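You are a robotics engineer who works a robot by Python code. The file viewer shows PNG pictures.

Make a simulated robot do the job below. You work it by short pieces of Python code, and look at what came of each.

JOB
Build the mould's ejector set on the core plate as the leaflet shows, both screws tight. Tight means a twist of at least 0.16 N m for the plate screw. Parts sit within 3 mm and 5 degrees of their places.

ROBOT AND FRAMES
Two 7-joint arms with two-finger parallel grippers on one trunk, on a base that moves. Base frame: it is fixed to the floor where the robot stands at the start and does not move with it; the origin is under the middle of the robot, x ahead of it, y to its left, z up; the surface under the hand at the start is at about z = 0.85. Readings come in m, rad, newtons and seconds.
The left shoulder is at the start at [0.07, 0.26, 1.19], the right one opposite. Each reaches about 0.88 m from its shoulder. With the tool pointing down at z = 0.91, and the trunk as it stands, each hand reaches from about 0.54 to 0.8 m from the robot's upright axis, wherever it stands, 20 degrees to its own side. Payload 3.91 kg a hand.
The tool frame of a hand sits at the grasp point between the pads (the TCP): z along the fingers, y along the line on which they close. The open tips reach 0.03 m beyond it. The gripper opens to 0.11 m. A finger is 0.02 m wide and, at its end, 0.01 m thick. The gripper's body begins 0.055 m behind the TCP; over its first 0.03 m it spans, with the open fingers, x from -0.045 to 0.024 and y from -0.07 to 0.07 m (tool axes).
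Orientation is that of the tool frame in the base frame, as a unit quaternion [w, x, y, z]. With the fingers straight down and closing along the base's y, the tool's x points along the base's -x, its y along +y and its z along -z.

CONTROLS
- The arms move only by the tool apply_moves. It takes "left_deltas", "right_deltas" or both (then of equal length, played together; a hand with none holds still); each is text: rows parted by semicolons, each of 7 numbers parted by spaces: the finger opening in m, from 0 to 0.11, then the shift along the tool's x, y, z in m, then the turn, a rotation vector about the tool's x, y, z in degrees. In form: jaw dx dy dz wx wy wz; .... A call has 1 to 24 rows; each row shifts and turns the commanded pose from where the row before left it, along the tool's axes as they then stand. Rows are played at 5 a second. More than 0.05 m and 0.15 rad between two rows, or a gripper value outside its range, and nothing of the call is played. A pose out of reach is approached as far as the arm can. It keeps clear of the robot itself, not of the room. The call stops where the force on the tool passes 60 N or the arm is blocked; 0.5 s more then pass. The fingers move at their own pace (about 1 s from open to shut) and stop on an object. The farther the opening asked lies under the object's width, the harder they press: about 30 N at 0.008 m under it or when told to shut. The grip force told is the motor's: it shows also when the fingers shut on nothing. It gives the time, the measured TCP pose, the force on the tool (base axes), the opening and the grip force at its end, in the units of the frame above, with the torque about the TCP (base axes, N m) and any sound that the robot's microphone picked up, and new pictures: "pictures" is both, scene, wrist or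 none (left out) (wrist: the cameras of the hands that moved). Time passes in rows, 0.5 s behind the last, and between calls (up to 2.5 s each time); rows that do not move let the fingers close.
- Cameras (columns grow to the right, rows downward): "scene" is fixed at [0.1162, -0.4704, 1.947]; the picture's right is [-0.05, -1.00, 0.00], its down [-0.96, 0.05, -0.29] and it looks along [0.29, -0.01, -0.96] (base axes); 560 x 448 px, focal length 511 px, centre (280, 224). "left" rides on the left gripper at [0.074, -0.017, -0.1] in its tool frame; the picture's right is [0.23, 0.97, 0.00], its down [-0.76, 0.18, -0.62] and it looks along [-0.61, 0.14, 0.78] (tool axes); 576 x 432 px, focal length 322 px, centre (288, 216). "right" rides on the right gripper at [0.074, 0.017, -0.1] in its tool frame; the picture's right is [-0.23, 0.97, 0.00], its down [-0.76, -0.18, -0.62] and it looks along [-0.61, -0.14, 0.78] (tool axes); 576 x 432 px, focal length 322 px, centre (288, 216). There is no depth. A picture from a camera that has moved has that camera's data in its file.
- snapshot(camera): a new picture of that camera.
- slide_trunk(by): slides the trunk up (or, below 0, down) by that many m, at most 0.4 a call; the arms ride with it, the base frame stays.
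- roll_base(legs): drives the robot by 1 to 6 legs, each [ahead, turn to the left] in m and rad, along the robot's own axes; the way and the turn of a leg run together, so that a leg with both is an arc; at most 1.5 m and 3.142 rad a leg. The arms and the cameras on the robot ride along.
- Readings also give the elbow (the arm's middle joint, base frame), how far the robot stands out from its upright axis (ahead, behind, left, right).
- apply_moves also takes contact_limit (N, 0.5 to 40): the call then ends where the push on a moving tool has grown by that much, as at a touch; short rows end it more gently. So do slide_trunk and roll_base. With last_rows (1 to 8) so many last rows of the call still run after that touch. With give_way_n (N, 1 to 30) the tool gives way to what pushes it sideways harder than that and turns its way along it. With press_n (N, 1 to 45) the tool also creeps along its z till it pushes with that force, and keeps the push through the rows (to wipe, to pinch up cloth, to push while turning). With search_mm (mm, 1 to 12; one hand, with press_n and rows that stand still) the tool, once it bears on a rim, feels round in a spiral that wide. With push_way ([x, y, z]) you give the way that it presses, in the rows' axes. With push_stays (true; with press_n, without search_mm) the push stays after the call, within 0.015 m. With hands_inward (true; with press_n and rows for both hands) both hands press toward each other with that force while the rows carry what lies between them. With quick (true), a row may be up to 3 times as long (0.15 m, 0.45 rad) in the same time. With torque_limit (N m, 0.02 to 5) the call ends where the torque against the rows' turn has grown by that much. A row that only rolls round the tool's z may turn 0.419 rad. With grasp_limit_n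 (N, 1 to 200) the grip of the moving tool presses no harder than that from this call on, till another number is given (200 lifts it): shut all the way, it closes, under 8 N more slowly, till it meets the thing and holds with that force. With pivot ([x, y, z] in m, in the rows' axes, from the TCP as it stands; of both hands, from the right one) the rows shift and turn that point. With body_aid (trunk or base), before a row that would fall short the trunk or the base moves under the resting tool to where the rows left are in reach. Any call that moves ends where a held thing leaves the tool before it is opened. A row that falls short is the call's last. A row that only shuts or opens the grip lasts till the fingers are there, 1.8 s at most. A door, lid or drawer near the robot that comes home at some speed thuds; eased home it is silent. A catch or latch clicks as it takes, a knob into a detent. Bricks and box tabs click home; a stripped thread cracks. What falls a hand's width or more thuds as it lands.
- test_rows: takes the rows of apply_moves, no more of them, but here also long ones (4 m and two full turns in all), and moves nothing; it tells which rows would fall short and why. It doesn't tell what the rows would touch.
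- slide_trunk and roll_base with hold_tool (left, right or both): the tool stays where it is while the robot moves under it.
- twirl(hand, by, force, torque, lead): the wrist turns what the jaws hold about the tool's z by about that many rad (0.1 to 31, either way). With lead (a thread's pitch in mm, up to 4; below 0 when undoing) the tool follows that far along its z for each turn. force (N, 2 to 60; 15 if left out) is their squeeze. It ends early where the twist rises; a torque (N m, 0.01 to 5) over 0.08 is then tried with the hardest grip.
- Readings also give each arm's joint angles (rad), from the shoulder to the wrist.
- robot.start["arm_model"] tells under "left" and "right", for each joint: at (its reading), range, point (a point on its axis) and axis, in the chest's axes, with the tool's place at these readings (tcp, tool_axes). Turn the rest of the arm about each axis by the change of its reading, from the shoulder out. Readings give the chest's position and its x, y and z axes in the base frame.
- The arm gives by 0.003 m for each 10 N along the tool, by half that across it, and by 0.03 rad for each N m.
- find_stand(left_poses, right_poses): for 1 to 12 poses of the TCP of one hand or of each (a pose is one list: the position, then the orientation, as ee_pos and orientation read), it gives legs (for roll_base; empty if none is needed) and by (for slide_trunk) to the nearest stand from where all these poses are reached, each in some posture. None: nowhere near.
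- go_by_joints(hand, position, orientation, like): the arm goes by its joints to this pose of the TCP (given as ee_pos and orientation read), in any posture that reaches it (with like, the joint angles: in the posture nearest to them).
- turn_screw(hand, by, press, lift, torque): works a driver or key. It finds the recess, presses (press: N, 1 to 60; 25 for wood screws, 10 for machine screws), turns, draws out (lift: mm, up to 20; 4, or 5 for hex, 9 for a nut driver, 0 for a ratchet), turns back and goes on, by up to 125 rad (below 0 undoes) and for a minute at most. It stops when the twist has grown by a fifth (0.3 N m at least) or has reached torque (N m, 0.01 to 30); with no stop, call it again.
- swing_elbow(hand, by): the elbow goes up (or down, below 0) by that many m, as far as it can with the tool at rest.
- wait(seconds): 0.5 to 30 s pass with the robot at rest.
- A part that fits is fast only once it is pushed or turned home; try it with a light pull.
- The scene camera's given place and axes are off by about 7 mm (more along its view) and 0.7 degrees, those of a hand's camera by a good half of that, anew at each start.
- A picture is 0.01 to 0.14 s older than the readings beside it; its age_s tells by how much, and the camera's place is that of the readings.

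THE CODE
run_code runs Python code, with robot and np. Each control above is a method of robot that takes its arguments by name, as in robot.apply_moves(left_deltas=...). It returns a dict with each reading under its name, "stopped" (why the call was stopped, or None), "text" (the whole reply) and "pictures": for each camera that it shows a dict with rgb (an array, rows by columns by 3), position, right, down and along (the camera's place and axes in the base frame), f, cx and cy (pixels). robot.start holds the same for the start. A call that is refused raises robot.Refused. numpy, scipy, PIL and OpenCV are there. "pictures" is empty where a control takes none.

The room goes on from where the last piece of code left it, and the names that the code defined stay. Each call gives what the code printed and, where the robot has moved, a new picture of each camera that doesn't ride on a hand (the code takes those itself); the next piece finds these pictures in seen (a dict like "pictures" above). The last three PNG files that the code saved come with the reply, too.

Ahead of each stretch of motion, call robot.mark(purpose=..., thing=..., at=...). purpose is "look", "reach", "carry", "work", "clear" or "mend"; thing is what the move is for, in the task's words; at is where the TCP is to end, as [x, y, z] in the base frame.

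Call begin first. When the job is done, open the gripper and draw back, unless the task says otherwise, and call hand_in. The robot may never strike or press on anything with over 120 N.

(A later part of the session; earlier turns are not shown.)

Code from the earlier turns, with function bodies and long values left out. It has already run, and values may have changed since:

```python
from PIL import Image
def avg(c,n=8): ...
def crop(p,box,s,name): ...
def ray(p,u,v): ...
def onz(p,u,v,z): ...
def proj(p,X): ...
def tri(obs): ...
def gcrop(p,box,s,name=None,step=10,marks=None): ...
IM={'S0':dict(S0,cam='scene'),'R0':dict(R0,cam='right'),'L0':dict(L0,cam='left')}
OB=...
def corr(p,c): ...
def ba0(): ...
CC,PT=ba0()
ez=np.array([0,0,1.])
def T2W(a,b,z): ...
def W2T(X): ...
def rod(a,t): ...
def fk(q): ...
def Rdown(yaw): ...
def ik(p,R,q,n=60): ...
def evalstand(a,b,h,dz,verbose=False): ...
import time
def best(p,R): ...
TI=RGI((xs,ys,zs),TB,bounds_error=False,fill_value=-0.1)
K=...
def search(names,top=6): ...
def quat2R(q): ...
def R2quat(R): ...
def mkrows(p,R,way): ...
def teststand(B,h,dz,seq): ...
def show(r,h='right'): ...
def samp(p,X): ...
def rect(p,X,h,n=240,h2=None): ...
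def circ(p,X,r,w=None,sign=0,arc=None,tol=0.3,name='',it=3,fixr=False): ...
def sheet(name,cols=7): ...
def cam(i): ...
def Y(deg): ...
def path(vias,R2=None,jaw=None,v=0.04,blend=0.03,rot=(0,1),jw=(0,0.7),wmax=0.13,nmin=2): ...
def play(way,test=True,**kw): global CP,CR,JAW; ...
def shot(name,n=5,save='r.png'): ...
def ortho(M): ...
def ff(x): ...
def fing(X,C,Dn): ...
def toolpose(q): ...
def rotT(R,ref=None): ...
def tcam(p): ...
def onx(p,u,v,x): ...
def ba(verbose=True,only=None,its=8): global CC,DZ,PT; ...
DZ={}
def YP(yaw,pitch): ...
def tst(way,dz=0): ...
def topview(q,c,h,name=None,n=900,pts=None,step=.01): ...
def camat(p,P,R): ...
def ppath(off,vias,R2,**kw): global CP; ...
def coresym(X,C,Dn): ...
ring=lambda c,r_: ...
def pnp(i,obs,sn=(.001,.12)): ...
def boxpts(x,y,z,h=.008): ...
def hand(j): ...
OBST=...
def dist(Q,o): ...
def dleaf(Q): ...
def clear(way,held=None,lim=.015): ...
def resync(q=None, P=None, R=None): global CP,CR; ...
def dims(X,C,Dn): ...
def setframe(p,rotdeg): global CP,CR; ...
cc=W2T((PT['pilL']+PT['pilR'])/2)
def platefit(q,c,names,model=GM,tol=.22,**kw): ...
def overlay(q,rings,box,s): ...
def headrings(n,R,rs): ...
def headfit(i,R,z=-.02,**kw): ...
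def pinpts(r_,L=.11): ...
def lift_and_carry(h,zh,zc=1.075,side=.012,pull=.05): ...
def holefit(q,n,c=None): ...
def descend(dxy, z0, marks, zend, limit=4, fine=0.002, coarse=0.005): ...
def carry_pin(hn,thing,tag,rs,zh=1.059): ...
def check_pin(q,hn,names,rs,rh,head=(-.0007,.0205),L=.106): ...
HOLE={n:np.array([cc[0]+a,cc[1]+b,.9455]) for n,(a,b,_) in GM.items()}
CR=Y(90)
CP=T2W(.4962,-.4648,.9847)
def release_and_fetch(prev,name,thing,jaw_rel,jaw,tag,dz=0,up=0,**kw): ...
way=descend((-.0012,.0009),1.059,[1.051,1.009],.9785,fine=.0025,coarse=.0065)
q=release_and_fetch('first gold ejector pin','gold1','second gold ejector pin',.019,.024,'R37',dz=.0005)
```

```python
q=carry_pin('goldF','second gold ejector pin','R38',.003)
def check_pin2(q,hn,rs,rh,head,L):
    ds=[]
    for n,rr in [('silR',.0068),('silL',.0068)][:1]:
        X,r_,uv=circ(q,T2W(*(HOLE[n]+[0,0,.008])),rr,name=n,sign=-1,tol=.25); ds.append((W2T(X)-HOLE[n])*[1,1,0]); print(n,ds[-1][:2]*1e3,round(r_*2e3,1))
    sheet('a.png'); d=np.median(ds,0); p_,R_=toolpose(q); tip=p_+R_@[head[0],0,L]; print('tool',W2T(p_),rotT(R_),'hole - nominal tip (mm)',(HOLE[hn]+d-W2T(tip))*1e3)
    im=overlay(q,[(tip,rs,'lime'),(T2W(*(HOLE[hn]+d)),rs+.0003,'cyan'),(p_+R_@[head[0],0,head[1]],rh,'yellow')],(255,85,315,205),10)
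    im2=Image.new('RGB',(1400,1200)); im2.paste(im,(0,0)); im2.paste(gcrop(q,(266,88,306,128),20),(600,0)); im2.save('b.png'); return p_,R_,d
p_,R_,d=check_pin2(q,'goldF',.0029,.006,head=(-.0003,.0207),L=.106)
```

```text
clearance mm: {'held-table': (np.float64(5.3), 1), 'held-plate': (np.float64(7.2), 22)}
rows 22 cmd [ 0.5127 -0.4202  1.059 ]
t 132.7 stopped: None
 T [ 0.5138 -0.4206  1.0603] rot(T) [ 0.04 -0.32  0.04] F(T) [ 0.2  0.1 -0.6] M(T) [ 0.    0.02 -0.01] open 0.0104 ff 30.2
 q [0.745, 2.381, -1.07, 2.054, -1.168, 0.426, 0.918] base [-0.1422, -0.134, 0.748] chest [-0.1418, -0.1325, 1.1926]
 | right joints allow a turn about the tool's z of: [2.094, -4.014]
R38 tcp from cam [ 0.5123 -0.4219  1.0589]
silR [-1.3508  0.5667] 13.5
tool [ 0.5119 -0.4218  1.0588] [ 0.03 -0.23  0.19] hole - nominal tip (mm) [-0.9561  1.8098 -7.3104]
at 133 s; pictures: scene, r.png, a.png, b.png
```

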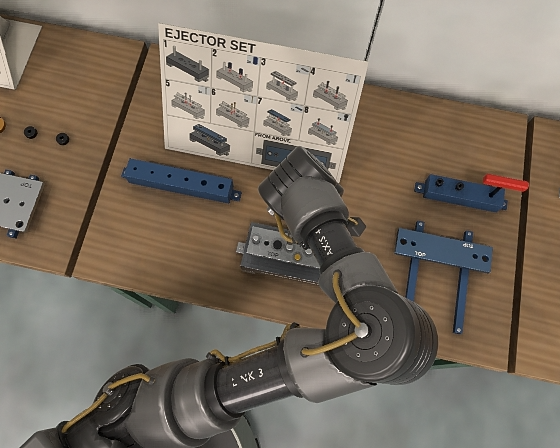

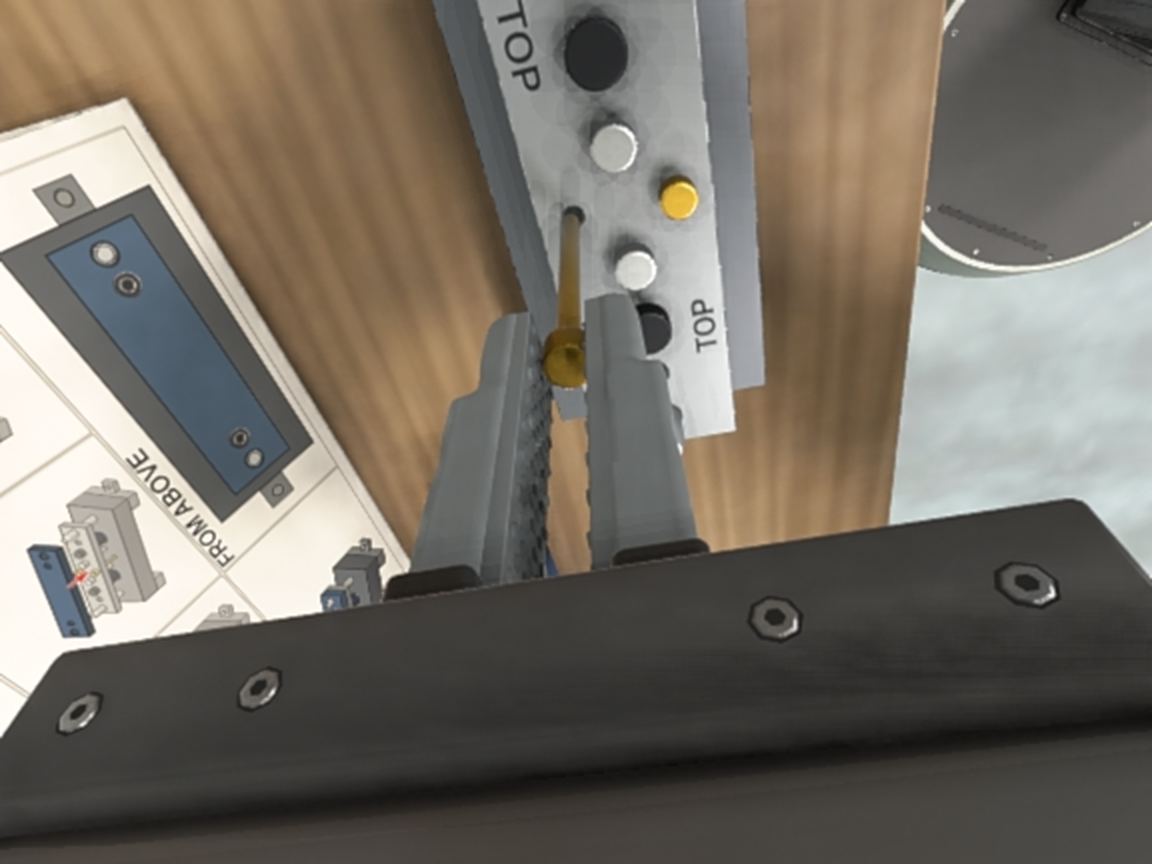

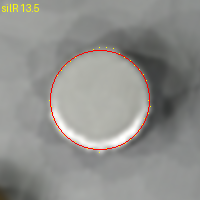

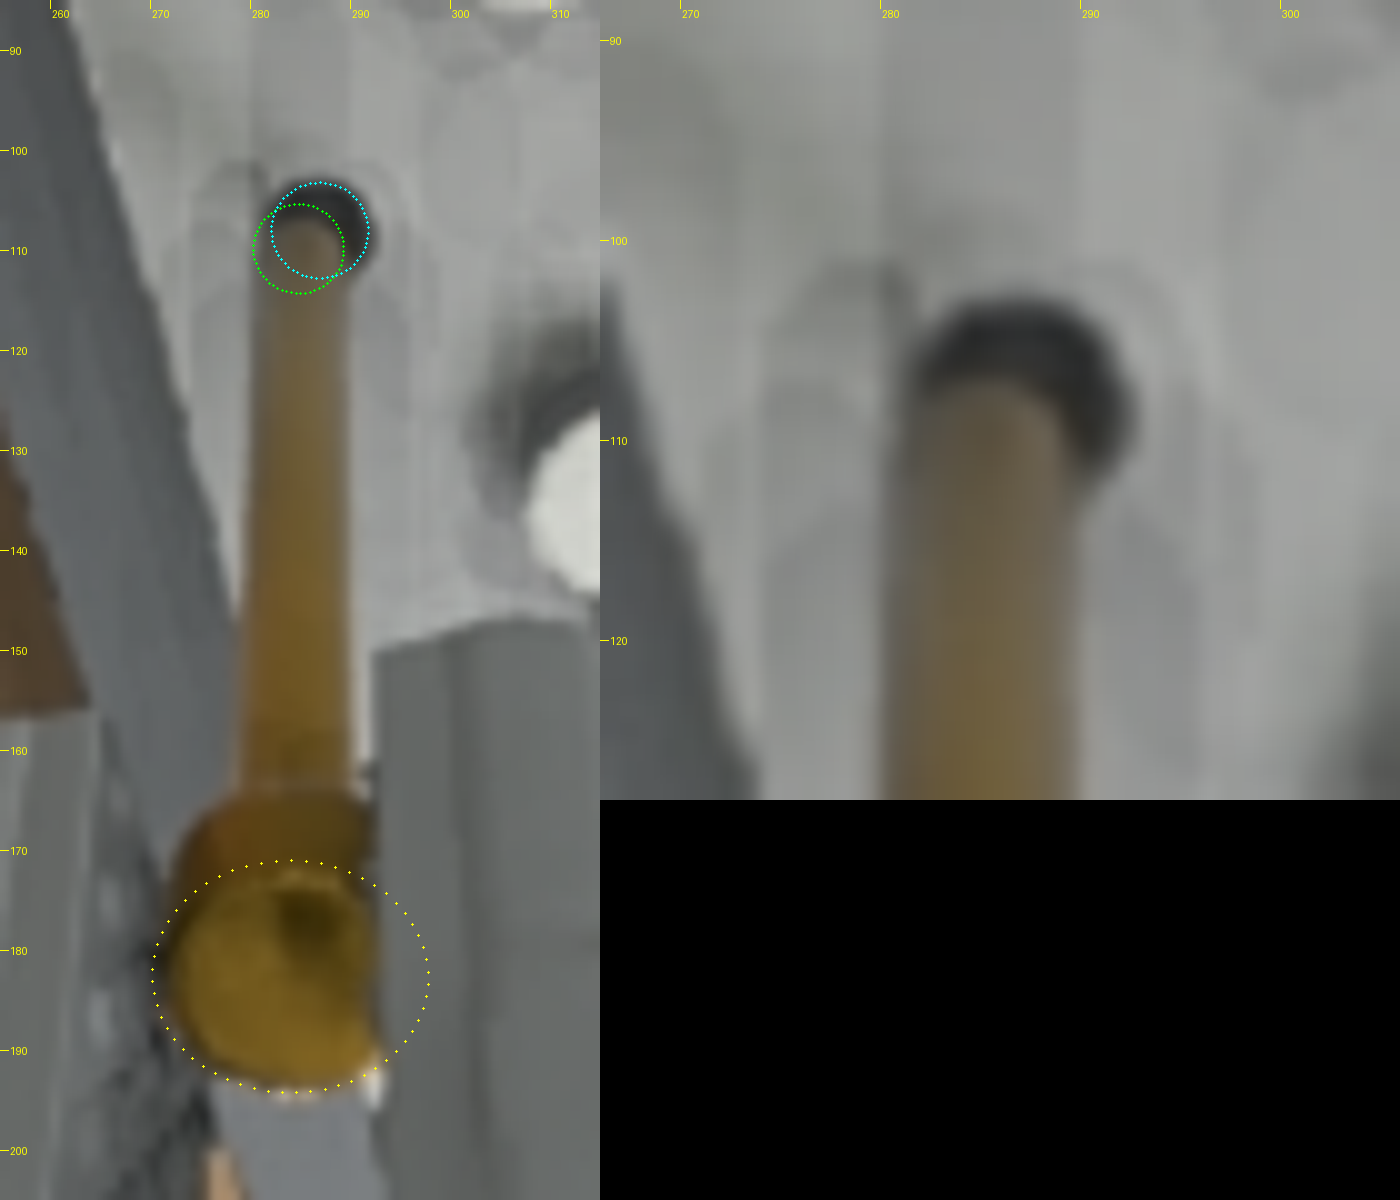

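```python
way=descend((-.0011,.0009),1.0593,[1.051,1.009],.9785,fine=.0025,coarse=.0065); clear(way[-3:],lim=.005)
r=play(way,contact_limit=6); q=shot('R39')
```

```text
clearance mm: {'finger-sL': (np.float64(2.1), 2), 'finger-sR': (np.float64(3.9), 2), 'finger-plate': (np.float64(2.4), 3)}
rows 18 cmd [ 0.5116 -0.4193  0.9782]
t 137.2 stopped: None
 T [ 0.5118 -0.4209  0.9789] rot(T) [0.   0.   0.11] F(T) [0.2 0.7 0.1] M(T) [-0.01  0.03 -0.03] open 0.0104 ff 29.6
 q [0.824, 2.264, -1.288, 2.073, -1.066, 0.239, 0.946] base [-0.1422, -0.134, 0.748] chest [-0.1416, -0.1325, 1.1926]
 | right joints allow a turn about the tool's z of: [2.094, -4.014]
R39 tcp from cam [ 0.5122 -0.4204  0.9791]
at 137 s; pictures: scene, r.png
```

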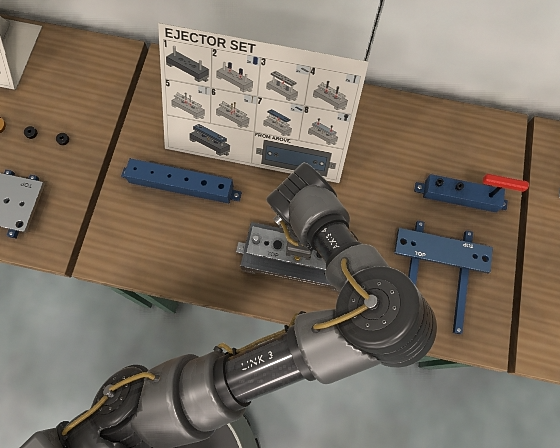

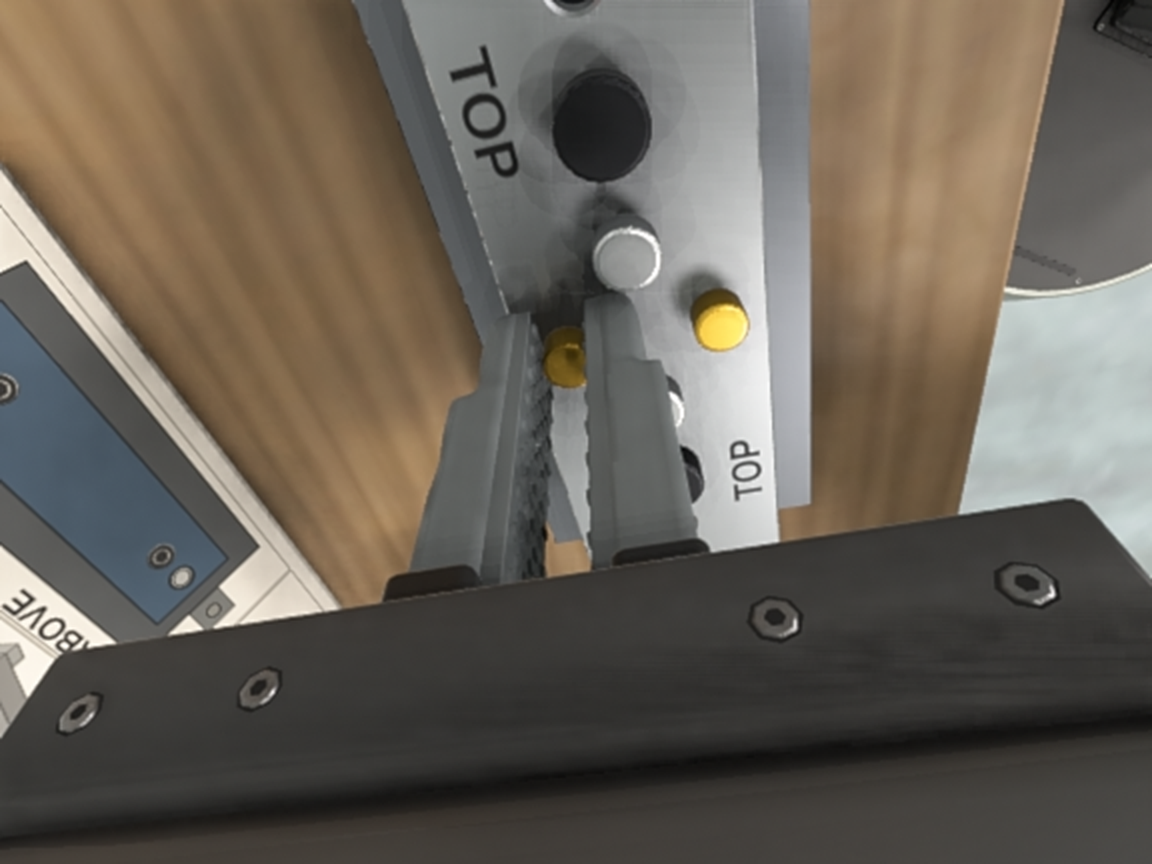

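```python
B1=np.array([-0.1422,-0.134,0]); H1=0.748
def teststand2(a,b,h,dz,seq):
    Rm_=rod(ez,H1-np.radians(h)); B2=T2W(a,b,0)
    way=[(CP+.06*ez,CR,.02)]+[(B1+Rm_@(T2W(*t)-B2)-dz*ez,Rm_@Y(y),0.05) for t,y in seq]
    t=robot.test_rows(right_deltas=mkrows(CP,CR,way))['text']; return '+' if 'every row' in t else t[29:75]
seqB=[((.58,-.73,.98),90),((.58,-.73,.892),90),((.58,-.73,1.02),90),((.496,-.42,1.02),90),((.496,-.42,.98),90),((.496,-.42,1.03),90),((.723,-.74,1.0),90),((.723,-.74,.93),90),((.723,-.74,1.0),90),((.496,-.352,1.05),90),((.496,-.352,.995),90),((.496,-.488,1.0),90),((.723,-.815,1.07),90),((.723,-.815,.98),90),((.723,-.815,1.08),90),((.496,-.488,1.15),90),((.496,-.488,1.10),90),((.496,-.352,1.14),90),((.496,-.352,1.10),90)]
t=time.time()
for h in (55,65,75):
  for dz in (0,.08):
    for a in (-.08,-.12):
        print(h,dz,a,[(b,teststand2(a,b,h,dz,seqB)[:22]) for b in (-.5,-.56,-.62,-.68,-.74)])
print(time.time()-t)
```

```text
55 0 -0.08 [(-0.5, '+'), (-0.56, '+'), (-0.62, '+'), (-0.68, '+'), (-0.74, '+')]
55 0 -0.12 [(-0.5, '+'), (-0.56, '+'), (-0.62, '+'), (-0.68, '+'), (-0.74, '+')]
55 0.08 -0.08 [(-0.5, '+'), (-0.56, '+'), (-0.62, '+'), (-0.68, '+'), (-0.74, '+')]
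55 0.08 -0.12 [(-0.5, '+'), (-0.56, '+'), (-0.62, '+'), (-0.68, '+'), (-0.74, '+')]
65 0 -0.08 [(-0.5, 'row 5, 6, 7, 8, 11, 12'), (-0.56, '+'), (-0.62, '+'), (-0.68, '+'), (-0.74, '+')]
65 0 -0.12 [(-0.5, '+'), (-0.56, '+'), (-0.62, '+'), (-0.68, '+'), (-0.74, '+')]
65 0.08 -0.08 [(-0.5, '+'), (-0.56, '+'), (-0.62, '+'), (-0.68, '+'), (-0.74, '+')]
65 0.08 -0.12 [(-0.5, 'row 15 (row 15: joint '), (-0.56, '+'), (-0.62, '+'), (-0.68, '+'), (-0.74, '+')]
75 0 -0.08 [(-0.5, 'row 11, 12, 15, 19, 20'), (-0.56, 'row 5, 6, 7, 14, 17, 1'), (-0.62, 'row 5, 6, 7, 8, 11, 12'), (-0.68, '+'), (-0.74, '+')]
75 0 -0.12 [(-0.5, 'row 14, 15, 16, 19, 20'), (-0.56, 'row 19, 20 (row 19: jo'), (-0.62, '+'), (-0.68, '+'), (-0.74, '+')]
75 0.08 -0.08 [(-0.5, 'row 15, 16, 19, 20 (ro'), (-0.56, 'row 19, 20 (row 19: jo'), (-0.62, 'row 17, 18, 19, 20 (ro'), (-0.68, '+'), (-0.74, '+')]
75 0.08 -0.12 [(-0.5, 'row 8, 9, 10, 14, 15, '), (-0.56, 'row 15, 16 (row 15: jo'), (-0.62, '+'), (-0.68, '+'), (-0.74, '+')]
24.67483925819397
at 137 s; pictures: scene
```

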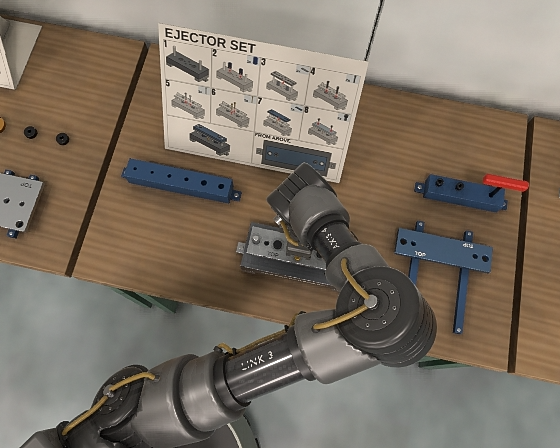

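```python
K.update(blue=(.58,-.73,.892),scrL=(.496,-.352,1.0),scrR=(.496,-.488,1.0),key=(.723,-.815,.98),keyup=(.723,-.815,1.07),keyL=(.496,-.352,1.10),keyR=(.496,-.488,1.10))
names=['blue','coreN','scr2','scrL','scrR','key','keyup','keyL','keyR']; Pw=np.array([T2W(*K[n]) for n in names])
def drive(legs):
    p=B1.copy(); h=H1
    for s,t in legs:
        c=s if abs(t)<1e-6 else s*np.sin(t/2)/(t/2); p=p+c*np.array([np.cos(h+t/2),np.sin(h+t/2),0]); h+=t
    return W2T(p),h
rad=np.radians
for legs in ([[0,rad(34)],[-.46,rad(-10)]],[[0,rad(38)],[-.45,rad(-18)]],[[-.08,rad(47)],[-.35,rad(-32)]],[[0,rad(36)],[-.5,rad(-12)]]):
    p,h=drive(legs)
    print(np.round(p,3),round(np.degrees(h)),[dict(zip(names,np.round(TI(np.clip((Pw-T2W(p[0],p[1],1.19+dz))@rod(ez,h),[-9,-9,-.42],[9,9,-.12])),2).tolist())) for dz in (0,)],teststand2(p[0],p[1],np.degrees(h),0,seqB))
```

```text
[-0.129 -0.625  0.   ] 67 [{'blue': 0.3, 'coreN': 0.36, 'scr2': 0.39, 'scrL': 0.43, 'scrR': 0.31, 'key': 0.3, 'keyup': 0.3, 'keyL': 0.32, 'keyR': 0.27}] +
[-0.128 -0.613  0.   ] 63 [{'blue': 0.36, 'coreN': 0.36, 'scr2': 0.39, 'scrL': 0.4, 'scrR': 0.32, 'key': 0.32, 'keyup': 0.32, 'keyL': 0.31, 'keyR': 0.29}] +
[-0.122 -0.588  0.   ] 58 [{'blue': 0.42, 'coreN': 0.34, 'scr2': 0.35, 'scrL': 0.37, 'scrR': 0.3, 'key': 0.32, 'keyup': 0.32, 'keyL': 0.3, 'keyR': 0.29}] +
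[-0.122 -0.665  0.   ] 67 [{'blue': 0.35, 'coreN': 0.4, 'scr2': 0.41, 'scrL': 0.4, 'scrR': 0.34, 'key': 0.36, 'keyup': 0.34, 'keyL': 0.31, 'keyR': 0.3}] +
at 137 s; pictures: scene
```

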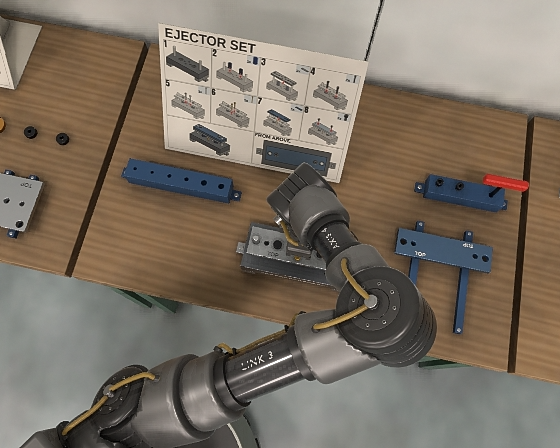

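```python
c0=W2T(CP); robot.mark(purpose='clear',thing='second gold ejector pin',at=T2W(c0[0],c0[1],1.05).tolist())
play([(CP,CR,.019)]); shot('R40',save='rel.png')
way=path([c0+[0,0,.072]],jaw=.08,v=.025,jw=(.4,1)); clear(way,lim=.006); r=play(way); q=shot('R41',save='a.png')
bc=W2T((PT['b_guiL']+PT['b_guiR'])/2)
robot.mark(purpose='reach',thing='blue backing plate (stand from which it, the screws and the key are in reach)',at=T2W(bc[0],bc[1],.892).tolist())
h0=np.array(r['robot x, y, heading'])
r=robot.roll_base(legs=[[0,float(rad(36))],[-.45,float(rad(-15))]]); show(r); h1=np.array(r['robot x, y, heading'])
Rm_=rod(ez,h1[2]-h0[2]); CP=np.r_[h1[:2],0]+Rm_@(CP-np.r_[h0[:2],0]); CR=Rm_@CR; print(W2T(CP),rotT(quat2R(r['right_orientation'])))
q=shot('R42')
```

```text
rows 1 cmd [ 0.5116 -0.4193  0.9782]
t 137.8 stopped: None
 T [ 0.5114 -0.4207  0.9784] rot(T) [0.   0.   0.11] F(T) [ 1.1  0.8 -0.7] M(T) [0.   0.02 0.01] open 0.0186 ff 0.1
 q [0.824, 2.264, -1.29, 2.075, -1.065, 0.237, 0.948] base [-0.1422, -0.134, 0.748] chest [-0.1419, -0.1324, 1.1926]
 | right joints allow a turn about the tool's z of: [2.094, -4.014]
R40 tcp from cam [ 0.5117 -0.4202  0.9786]
clearance mm: {'finger-plate': (np.float64(5.4), 1), 'finger-sL': (np.float64(2.1), 1), 'finger-sR': (np.float64(3.9), 1)}
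rows 5 cmd [ 0.5116 -0.4193  1.0502]
t 139.1 stopped: None
 T [ 0.5127 -0.4212  1.0501] rot(T) [-0.07 -0.09  0.2 ] F(T) [0.4 0.2 1.3] M(T) [ 0.01 -0.03  0.  ] open 0.0798 ff 0.1
 q [0.745, 2.37, -1.094, 2.063, -1.15, 0.405, 0.929] base [-0.1422, -0.134, 0.748] chest [-0.1418, -0.1324, 1.1926]
 | right joints allow a turn about the tool's z of: [2.094, -4.014]
R41 tcp from cam [ 0.5121 -0.4214  1.0487]
t 144.2 stopped: None
 T [ 0.5358 -0.6249  1.0503] rot(T) [-0.07 -0.09 21.55] F(T) [-0.8 -0.1 -1. ] M(T) [-0.01 -0.02 -0.03] open 0.0798 ff 0.1
 q [0.745, 2.37, -1.094, 2.063, -1.15, 0.405, 0.929] base [-0.2844, -0.5611, 1.123] chest [-0.2828, -0.5588, 1.1922]
[ 0.5341 -0.6259  1.0502] [-0.05 -0.1   0.06]
R42 tcp from cam [ 0.537  -0.624   1.0492]
at 144 s; pictures: scene, rel.png, a.png, r.png
```

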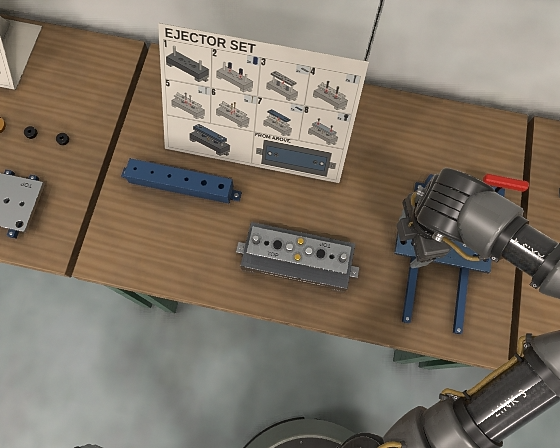

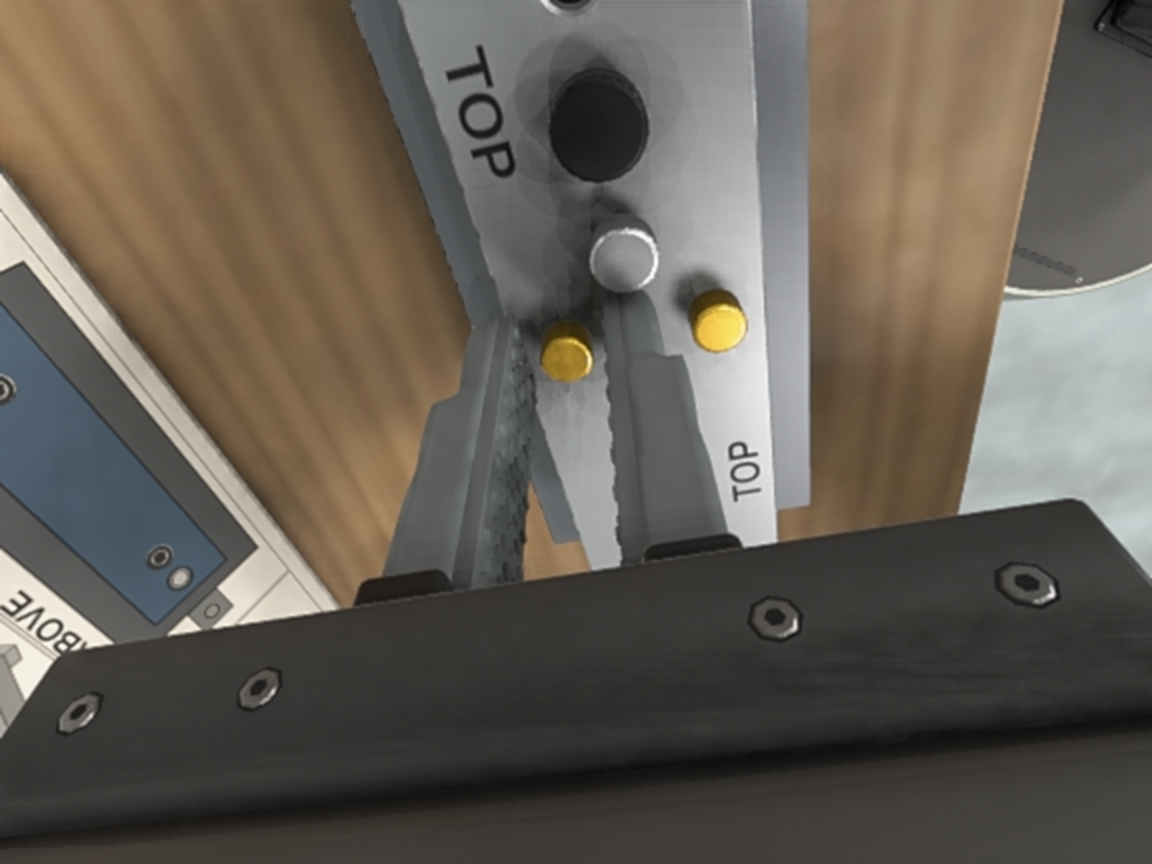

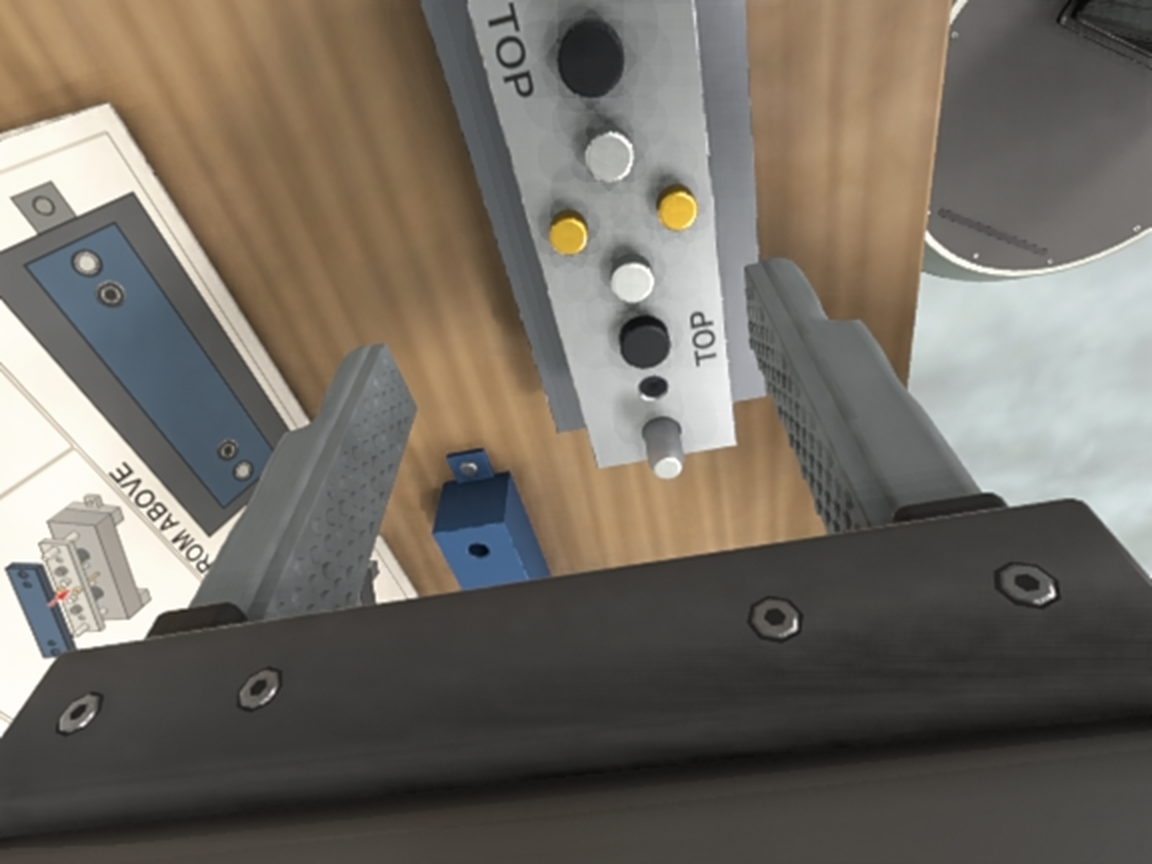

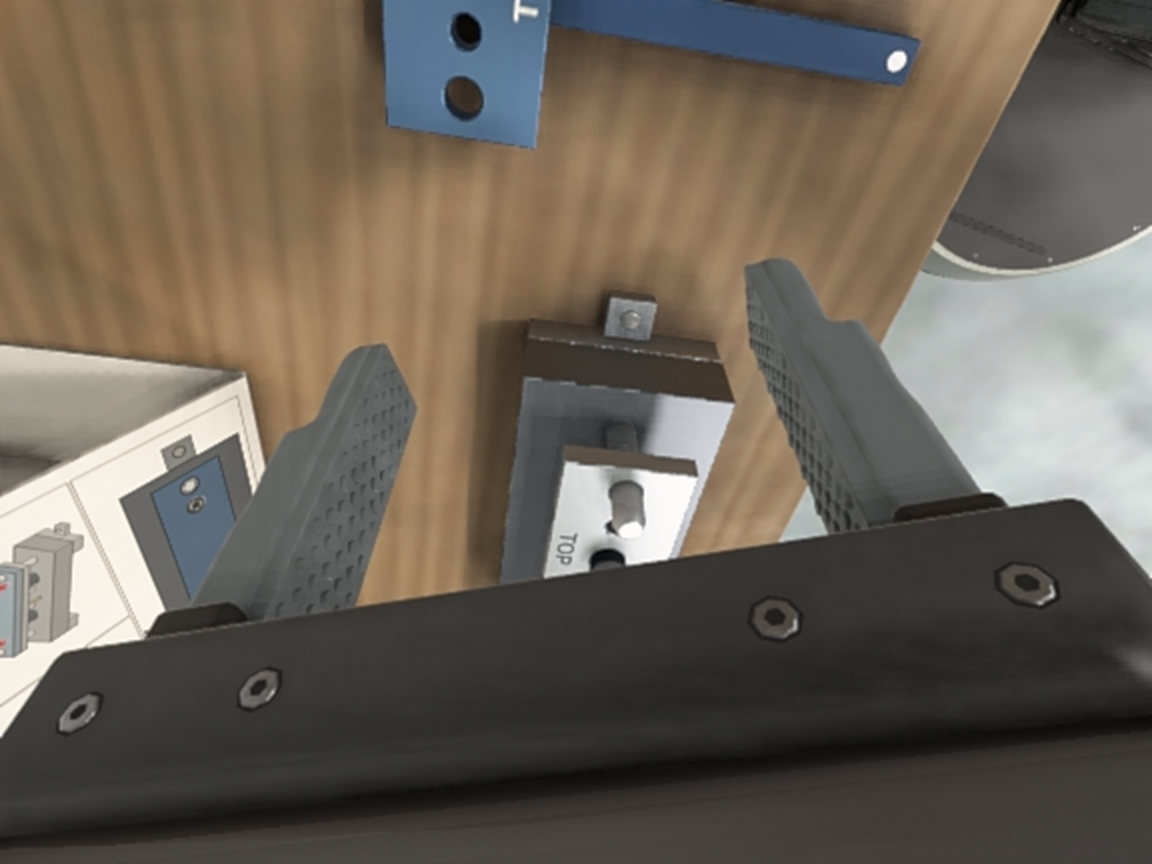

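```python
OB['R42']=dict(c_FR=(261.8,188.5),c_NR=(367,201.5))
for n,rr,kw in [('b_guiL',.0078,dict(sign=1)),('b_scrL',.0057,dict(sign=1)),('pilR',.0051,dict(sign=-1))]:
    X,r_,OB['R42'][n]=circ(q,PT[n],rr,name=n,tol=.3,**kw); print(n,(W2T(X)-W2T(PT[n]))*1e3,r_*2e3)
print([proj(q,PT[n]) for n in ('c_FR','c_NR')])
q1=corr(IM['R41'],CC['right'])
for n,rr,kw in [('retR',.0085,dict(sign=1,arc=(0,180))),('silR',.0068,dict(sign=-1)),('goldN',.0058,dict(w=(-1,0,1))),('goldF',.0058,dict(w=(-1,0,1))),('silL',.0068,dict(sign=-1)),('retL',.0085,dict(sign=1,arc=(0,180)))]:
    X,r_,_=circ(q1,T2W(*(HOLE[n]+[0,0,.008])),rr,name=n,tol=.25,**kw); print(n,(W2T(X)-HOLE[n])[:2]*1e3,round(r_*2e3,1))
sheet('a.png',5)
ba(only=('b_','pil','scr','c_ret'))
q=cam('R42'); p_,R_=toolpose(q); print('tool',W2T(p_),W2T(CP),rotT(R_),DZ['R42'][:3]*1e3)
```

```text
b_guiL [-1.3516  0.5981  0.    ] 14.873318514733583
b_scrL [-1.3917  1.5022  0.    ] 11.268435617449
pilR [-0.4626 -0.0009  0.    ] 9.843875469149197
[array([261.2571, 188.2567]), array([367.1663, 201.4257])]
retR [-0.019   0.4778] 17.5
silR [-0.1412  0.353 ] 13.7
goldN [-0.3366  0.0487] 11.6
goldF [-0.4886  0.3686] 11.7
silL [0.0375 0.1937] 13.8
retL [-0.2061  0.143 ] 17.4
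chi2 107.2 225 right [ 1.7226 -2.1668  1.6063] [-0.3868  0.202   0.2037] sd [0.23 0.44 0.58] [0.09 0.08 0.06]
b_guiL [ 0.5796 -0.6401  0.8788] [0.6 0.6 1.1]
b_guiR [ 0.5784 -0.8201  0.8788] [1.2 0.7 1.1]
b_scrL [ 0.5796 -0.6617  0.8788] [0.6 0.7 1.1]
b_scrR [ 0.5787 -0.7981  0.8788] [0.9 0.7 1.1]
c_retL [ 0.4956 -0.375   0.9041] [0.4 0.4 0.7]
c_retR [ 0.4955 -0.4649  0.9042] [0.4 0.4 0.7]
pilL [ 0.4958 -0.33    0.9682] [0.4 0.4 0.8]
pilR [ 0.4956 -0.5101  0.9682] [0.4 0.4 0.8]
scr1 [ 0.7227 -0.6938  0.9084] [1.1 1.3 1.6]
scr2 [ 0.723  -0.7394  0.9084] [1.1 1.4 1.6]
tool [ 0.537  -0.6244  1.0498] [ 0.5341 -0.6259  1.0502] [-0.08  0.08  0.13] [-0.3362  0.011  -0.7607]
at 144 s; pictures: a.png
```

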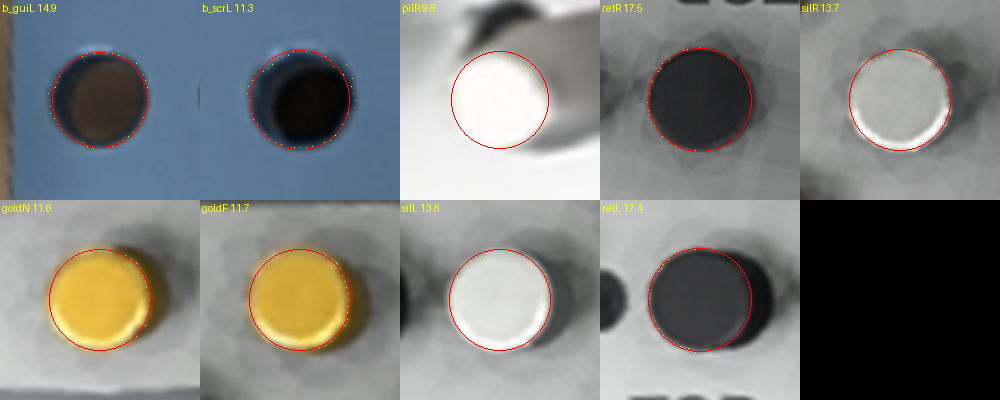

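```python
setframe((p_+np.array(r['right_ee_pos']))/2,(-.05,0,.08))
bc=W2T((PT['b_guiL']+PT['b_guiR'])/2); OBST['gF']=('c',*HOLE['goldF'][:2],.006,.954)
way=path([(bc[0],bc[1],.975),(bc[0],bc[1],.896)],Y(89.8),v=.03,blend=.045,rot=(0,.6)); clear(way)
way+=[(way[-1][0],way[-1][1],.08),(way[-1][0],way[-1][1],0.0)]
r=play(way); q=shot('R43')
```

```text
clearance mm: {'finger-blue': (np.float64(8.9), 9)}
rows 12 cmd [ 0.579  -0.7301  0.896 ]
t 147.7 stopped: None
 T [ 0.579  -0.7305  0.8968] rot(T) [ 0.27 -0.21 -0.21] F(T) [1.8 0.1 0.5] M(T) [0.06 0.18 0.  ] open 0.058 ff 29.7
 q [1.047, 2.253, -1.758, 1.78, -0.913, 0.197, 0.946] base [-0.2844, -0.561, 1.125] chest [-0.2831, -0.5593, 1.1922]
 | right joints allow a turn about the tool's z of: [2.094, -4.189]
R43 tcp from cam [ 0.5795 -0.7301  0.8951]
at 148 s; pictures: scene, r.png
```

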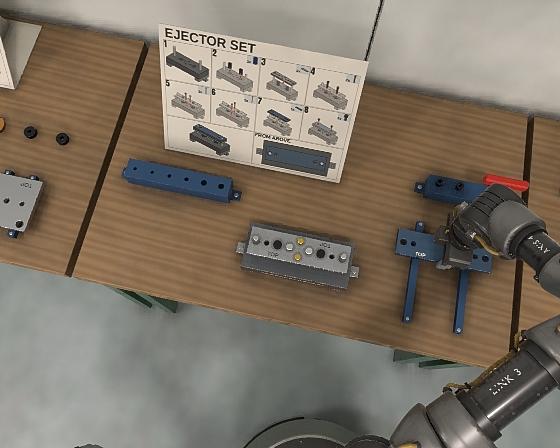

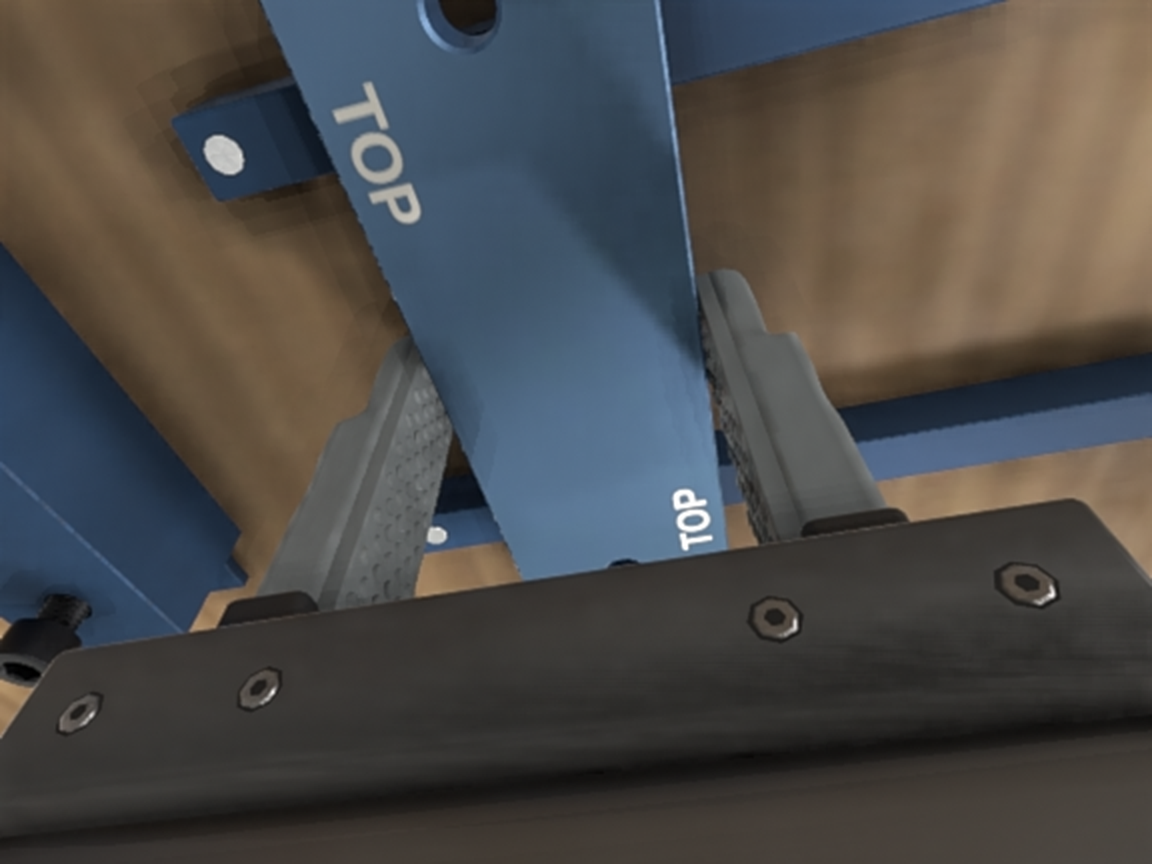

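```python
tq=tcam(IM['R43'])
X,r_,_=circ(tq,T2W(0,-.068,-.0175),.0064,name='scr',arc=(10,170),tol=.15); print(W2T(X),r_)
print([W2T(onz(tq,u,v,-.0175)) for u,v in [(130.5,1),(261.5,289),(330.5,1),(364,275)]])
PLATE=(.058,boxpts((-.103,.103),(-.029,.029),(.0175,.0305),.005)); OBST.pop('blue')
robot.mark(purpose='carry',thing='blue backing plate',at=T2W(cc[0],cc[1],.983).tolist())
way=path([(bc[0],bc[1],1.02),(cc[0],cc[1],1.02),(cc[0],cc[1],1.004)],Y(90),v=.03,blend=[.06,.014]); clear(way,PLATE)
r=play(way); q=shot('R44'); sheet('a.png')
S9=avg('scene',10); gcrop(S9,(230,200,380,300),8,'b.png')
```

```text
[ 0.0001 -0.0673 -0.0175] 0.0053354239539980764
[array([ 0.0288, -0.0747, -0.0175]), array([ 0.0284,  0.064 , -0.0175]), array([-0.0291, -0.0611, -0.0175]), array([-0.0286,  0.0653, -0.0175])]
clearance mm: {'held-pilL': (np.float64(4.5), 17), 'held-pilR': (np.float64(4.5), 17)}
rows 17 cmd [ 0.4957 -0.4202  1.004 ]
t 152.4 stopped: None
 T [ 0.4961 -0.4213  1.0047] rot(T) [0.16 0.02 0.04] F(T) [ -0.4  -0.3 -11.7] M(T) [-0.02 -0.01  0.01] open 0.058 ff 30.4
 q [0.12, 2.023, -0.356, 2.091, -1.154, 0.279, 1.855] base [-0.2844, -0.5611, 1.125] chest [-0.2815, -0.5599, 1.1945]
 | right joints allow a turn about the tool's z of: [1.047, -4.887]
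R44 tcp from cam [ 0.4962 -0.4214  1.0033]
at 152 s; pictures: scene, r.png, a.png, b.png
```

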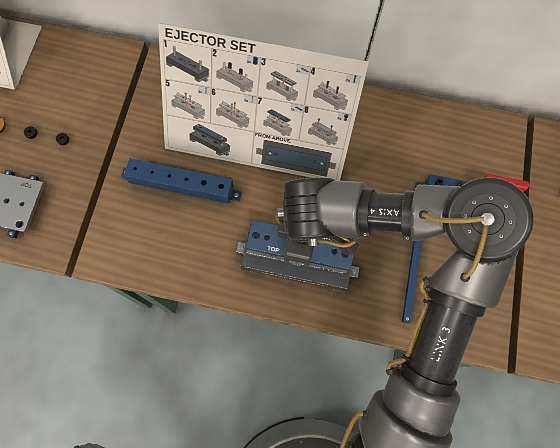

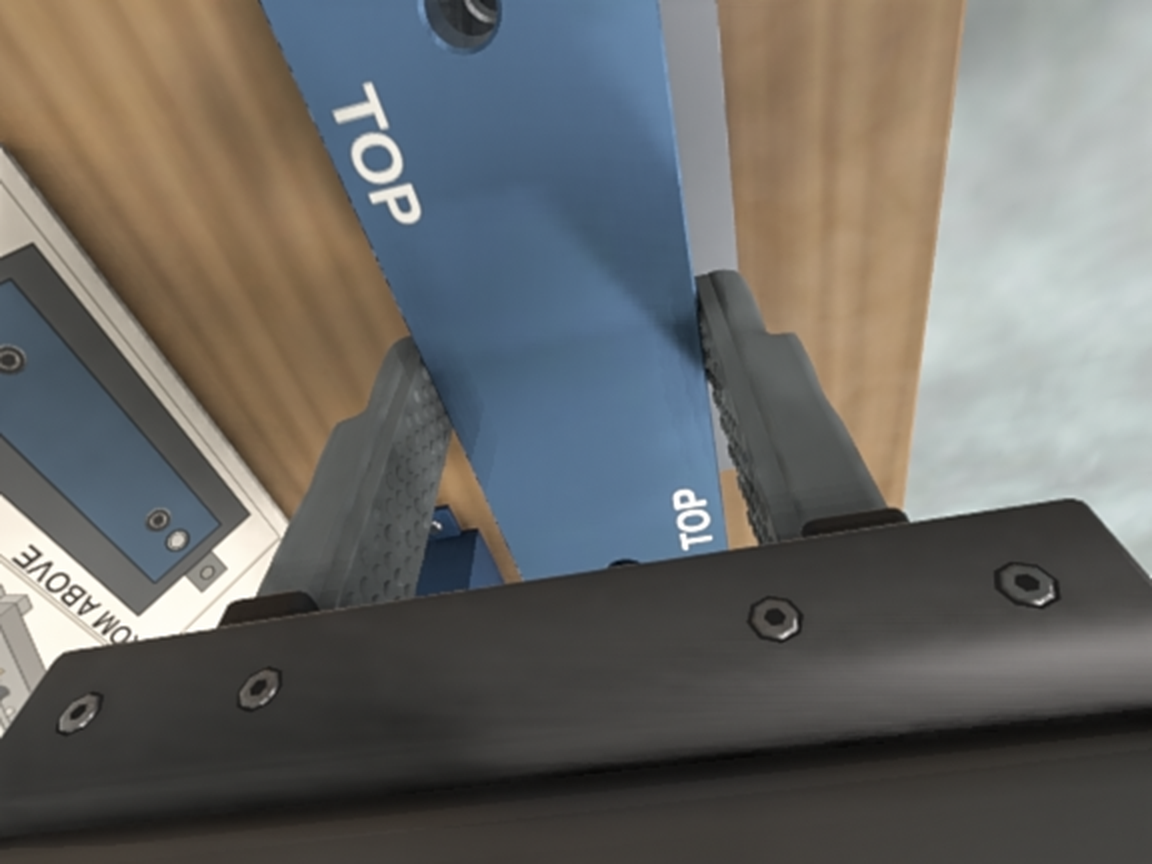

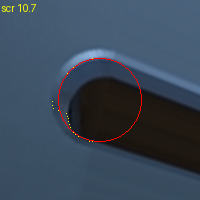

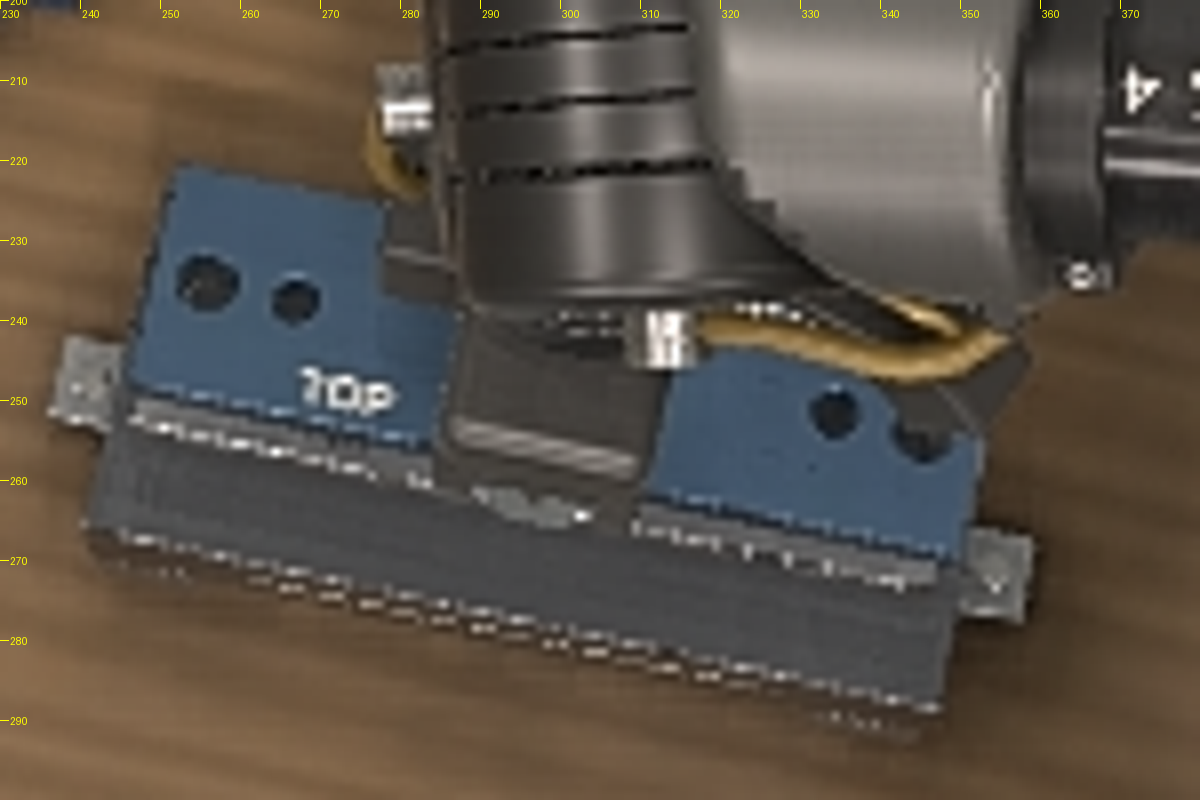

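```python
IM['S9']=dict(S9,cam='scene'); Sc=cam('S9'); ds=[]
for n,b,rr in [('gui',.09,.0078),('scrL',.068,.0057),('scrR',-.068,.0057)]:
    X,r_,_=circ(Sc,T2W(cc[0],cc[1]+b,.9865),rr,name=n,sign=1); ds.append(W2T(X)-[cc[0],cc[1]+b,0]); print(ds[-1][:2]*1e3,r_*2e3)
sheet('a.png')
d=np.mean(ds,0)[:2]; assert np.abs(d).max()<.002
dxy=-(d+np.array([.0004,-.0008]))/2; print(dxy)
c0=W2T(CP)
way=descend(dxy,1.004,[.998,.984],.981,fine=.002,coarse=.004)
r=play(way,contact_limit=9); q=shot('R45')
```

```text
[ 0.5049 -0.5704] 15.272443518860591
[ 0.1562 -0.9102] 11.3109771462527
[ 0.0625 -0.6697] 11.733932879617988
[-0.0003  0.0008]
rows 10 cmd [ 0.4954 -0.4195  0.981 ]
t 154.7 stopped: None
 T [ 0.496 -0.421  0.982] rot(T) [0.16 0.02 0.04] F(T) [  0.1  -0.3 -11.7] M(T) [-0.01  0.03  0.01] open 0.058 ff 29.6
 q [0.093, 1.977, -0.367, 2.087, -1.14, 0.223, 1.857] base [-0.2844, -0.5611, 1.123] chest [-0.2814, -0.5598, 1.1945]
 | right joints allow a turn about the tool's z of: [1.047, -4.887]
R45 tcp from cam [ 0.4961 -0.4199  0.9804]
at 155 s; pictures: scene, a.png, r.png
```

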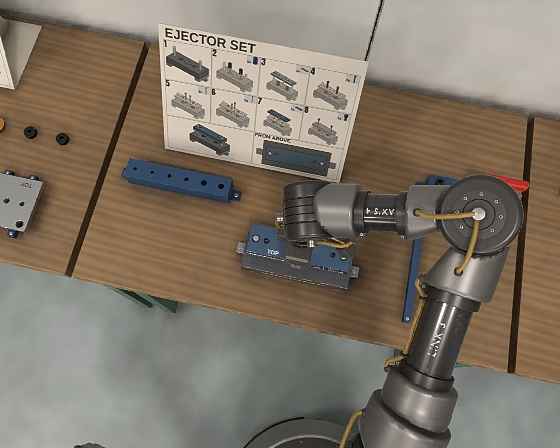

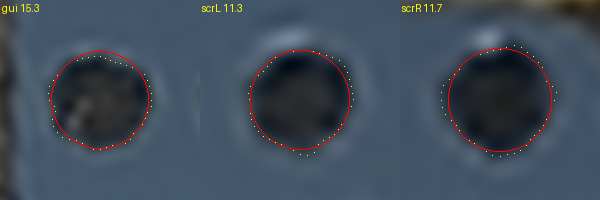

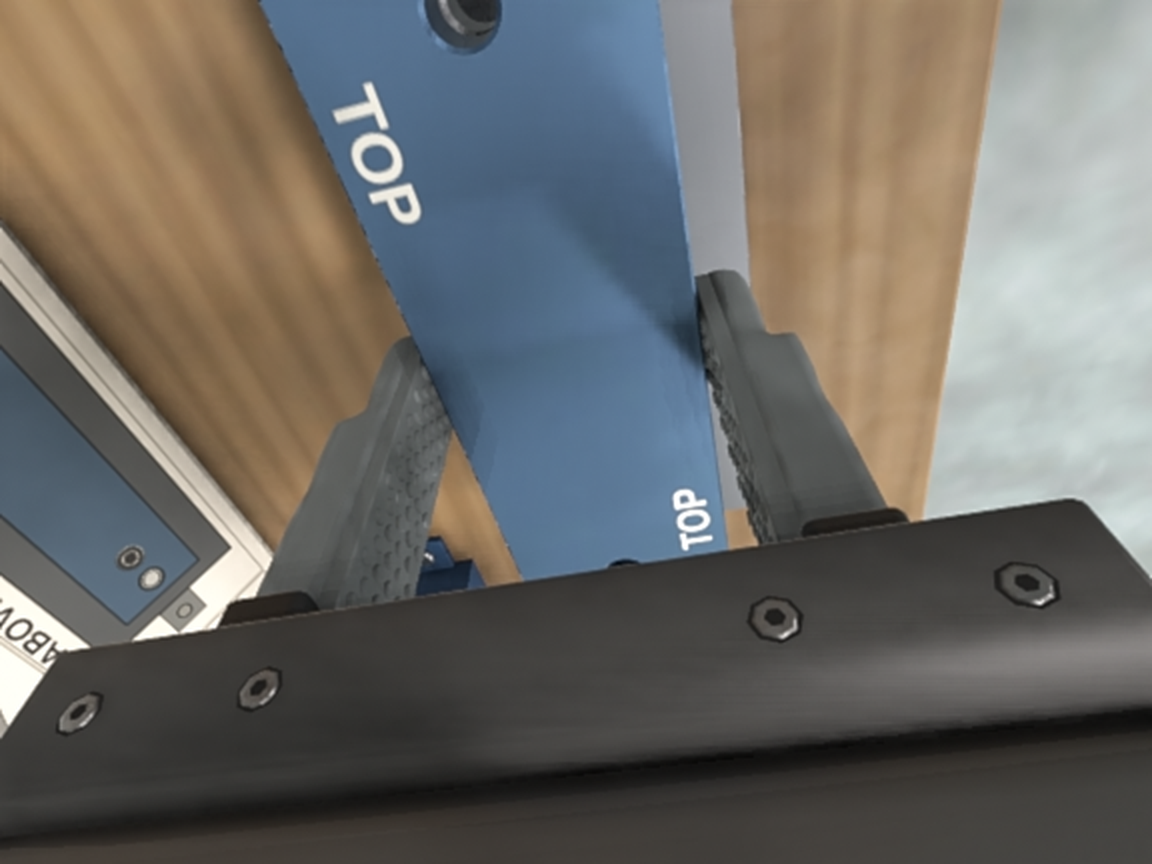

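```python
way=descend((0,0),.981,[.978,.974],.9715,fine=.0016)
r=play(way,contact_limit=9); q=shot('R46')
```

```text
(commanded pose taken from the reading)
rows 6 cmd [ 0.4951 -0.4199  0.9788]
t 156.5 stopped: stopped in row 6 (right hand): the force on the tool changed by as much as was asked; the commanded pose now lies on the row's line, as far along as the tool got
 T [ 0.4951 -0.4199  0.9788] rot(T) [ 0.25 -0.05  0.04] F(T) [ 0.8  0.  -9.6] M(T) [ 0.08 -0.01 -0.01] open 0.058 ff 30.5
 q [0.089, 1.97, -0.37, 2.089, -1.138, 0.211, 1.857] base [-0.2844, -0.5611, 1.125] chest [-0.2819, -0.5599, 1.1945]
 | right joints allow a turn about the tool's z of: [1.047, -4.887]
 | stopped in row 6 (right hand): the force on the tool changed by as much as was asked; the commanded pose now lies on the row's line, as far along as the tool got
R46 tcp from cam [ 0.4959 -0.4206  0.9767]
at 156 s; pictures: scene, r.png
```

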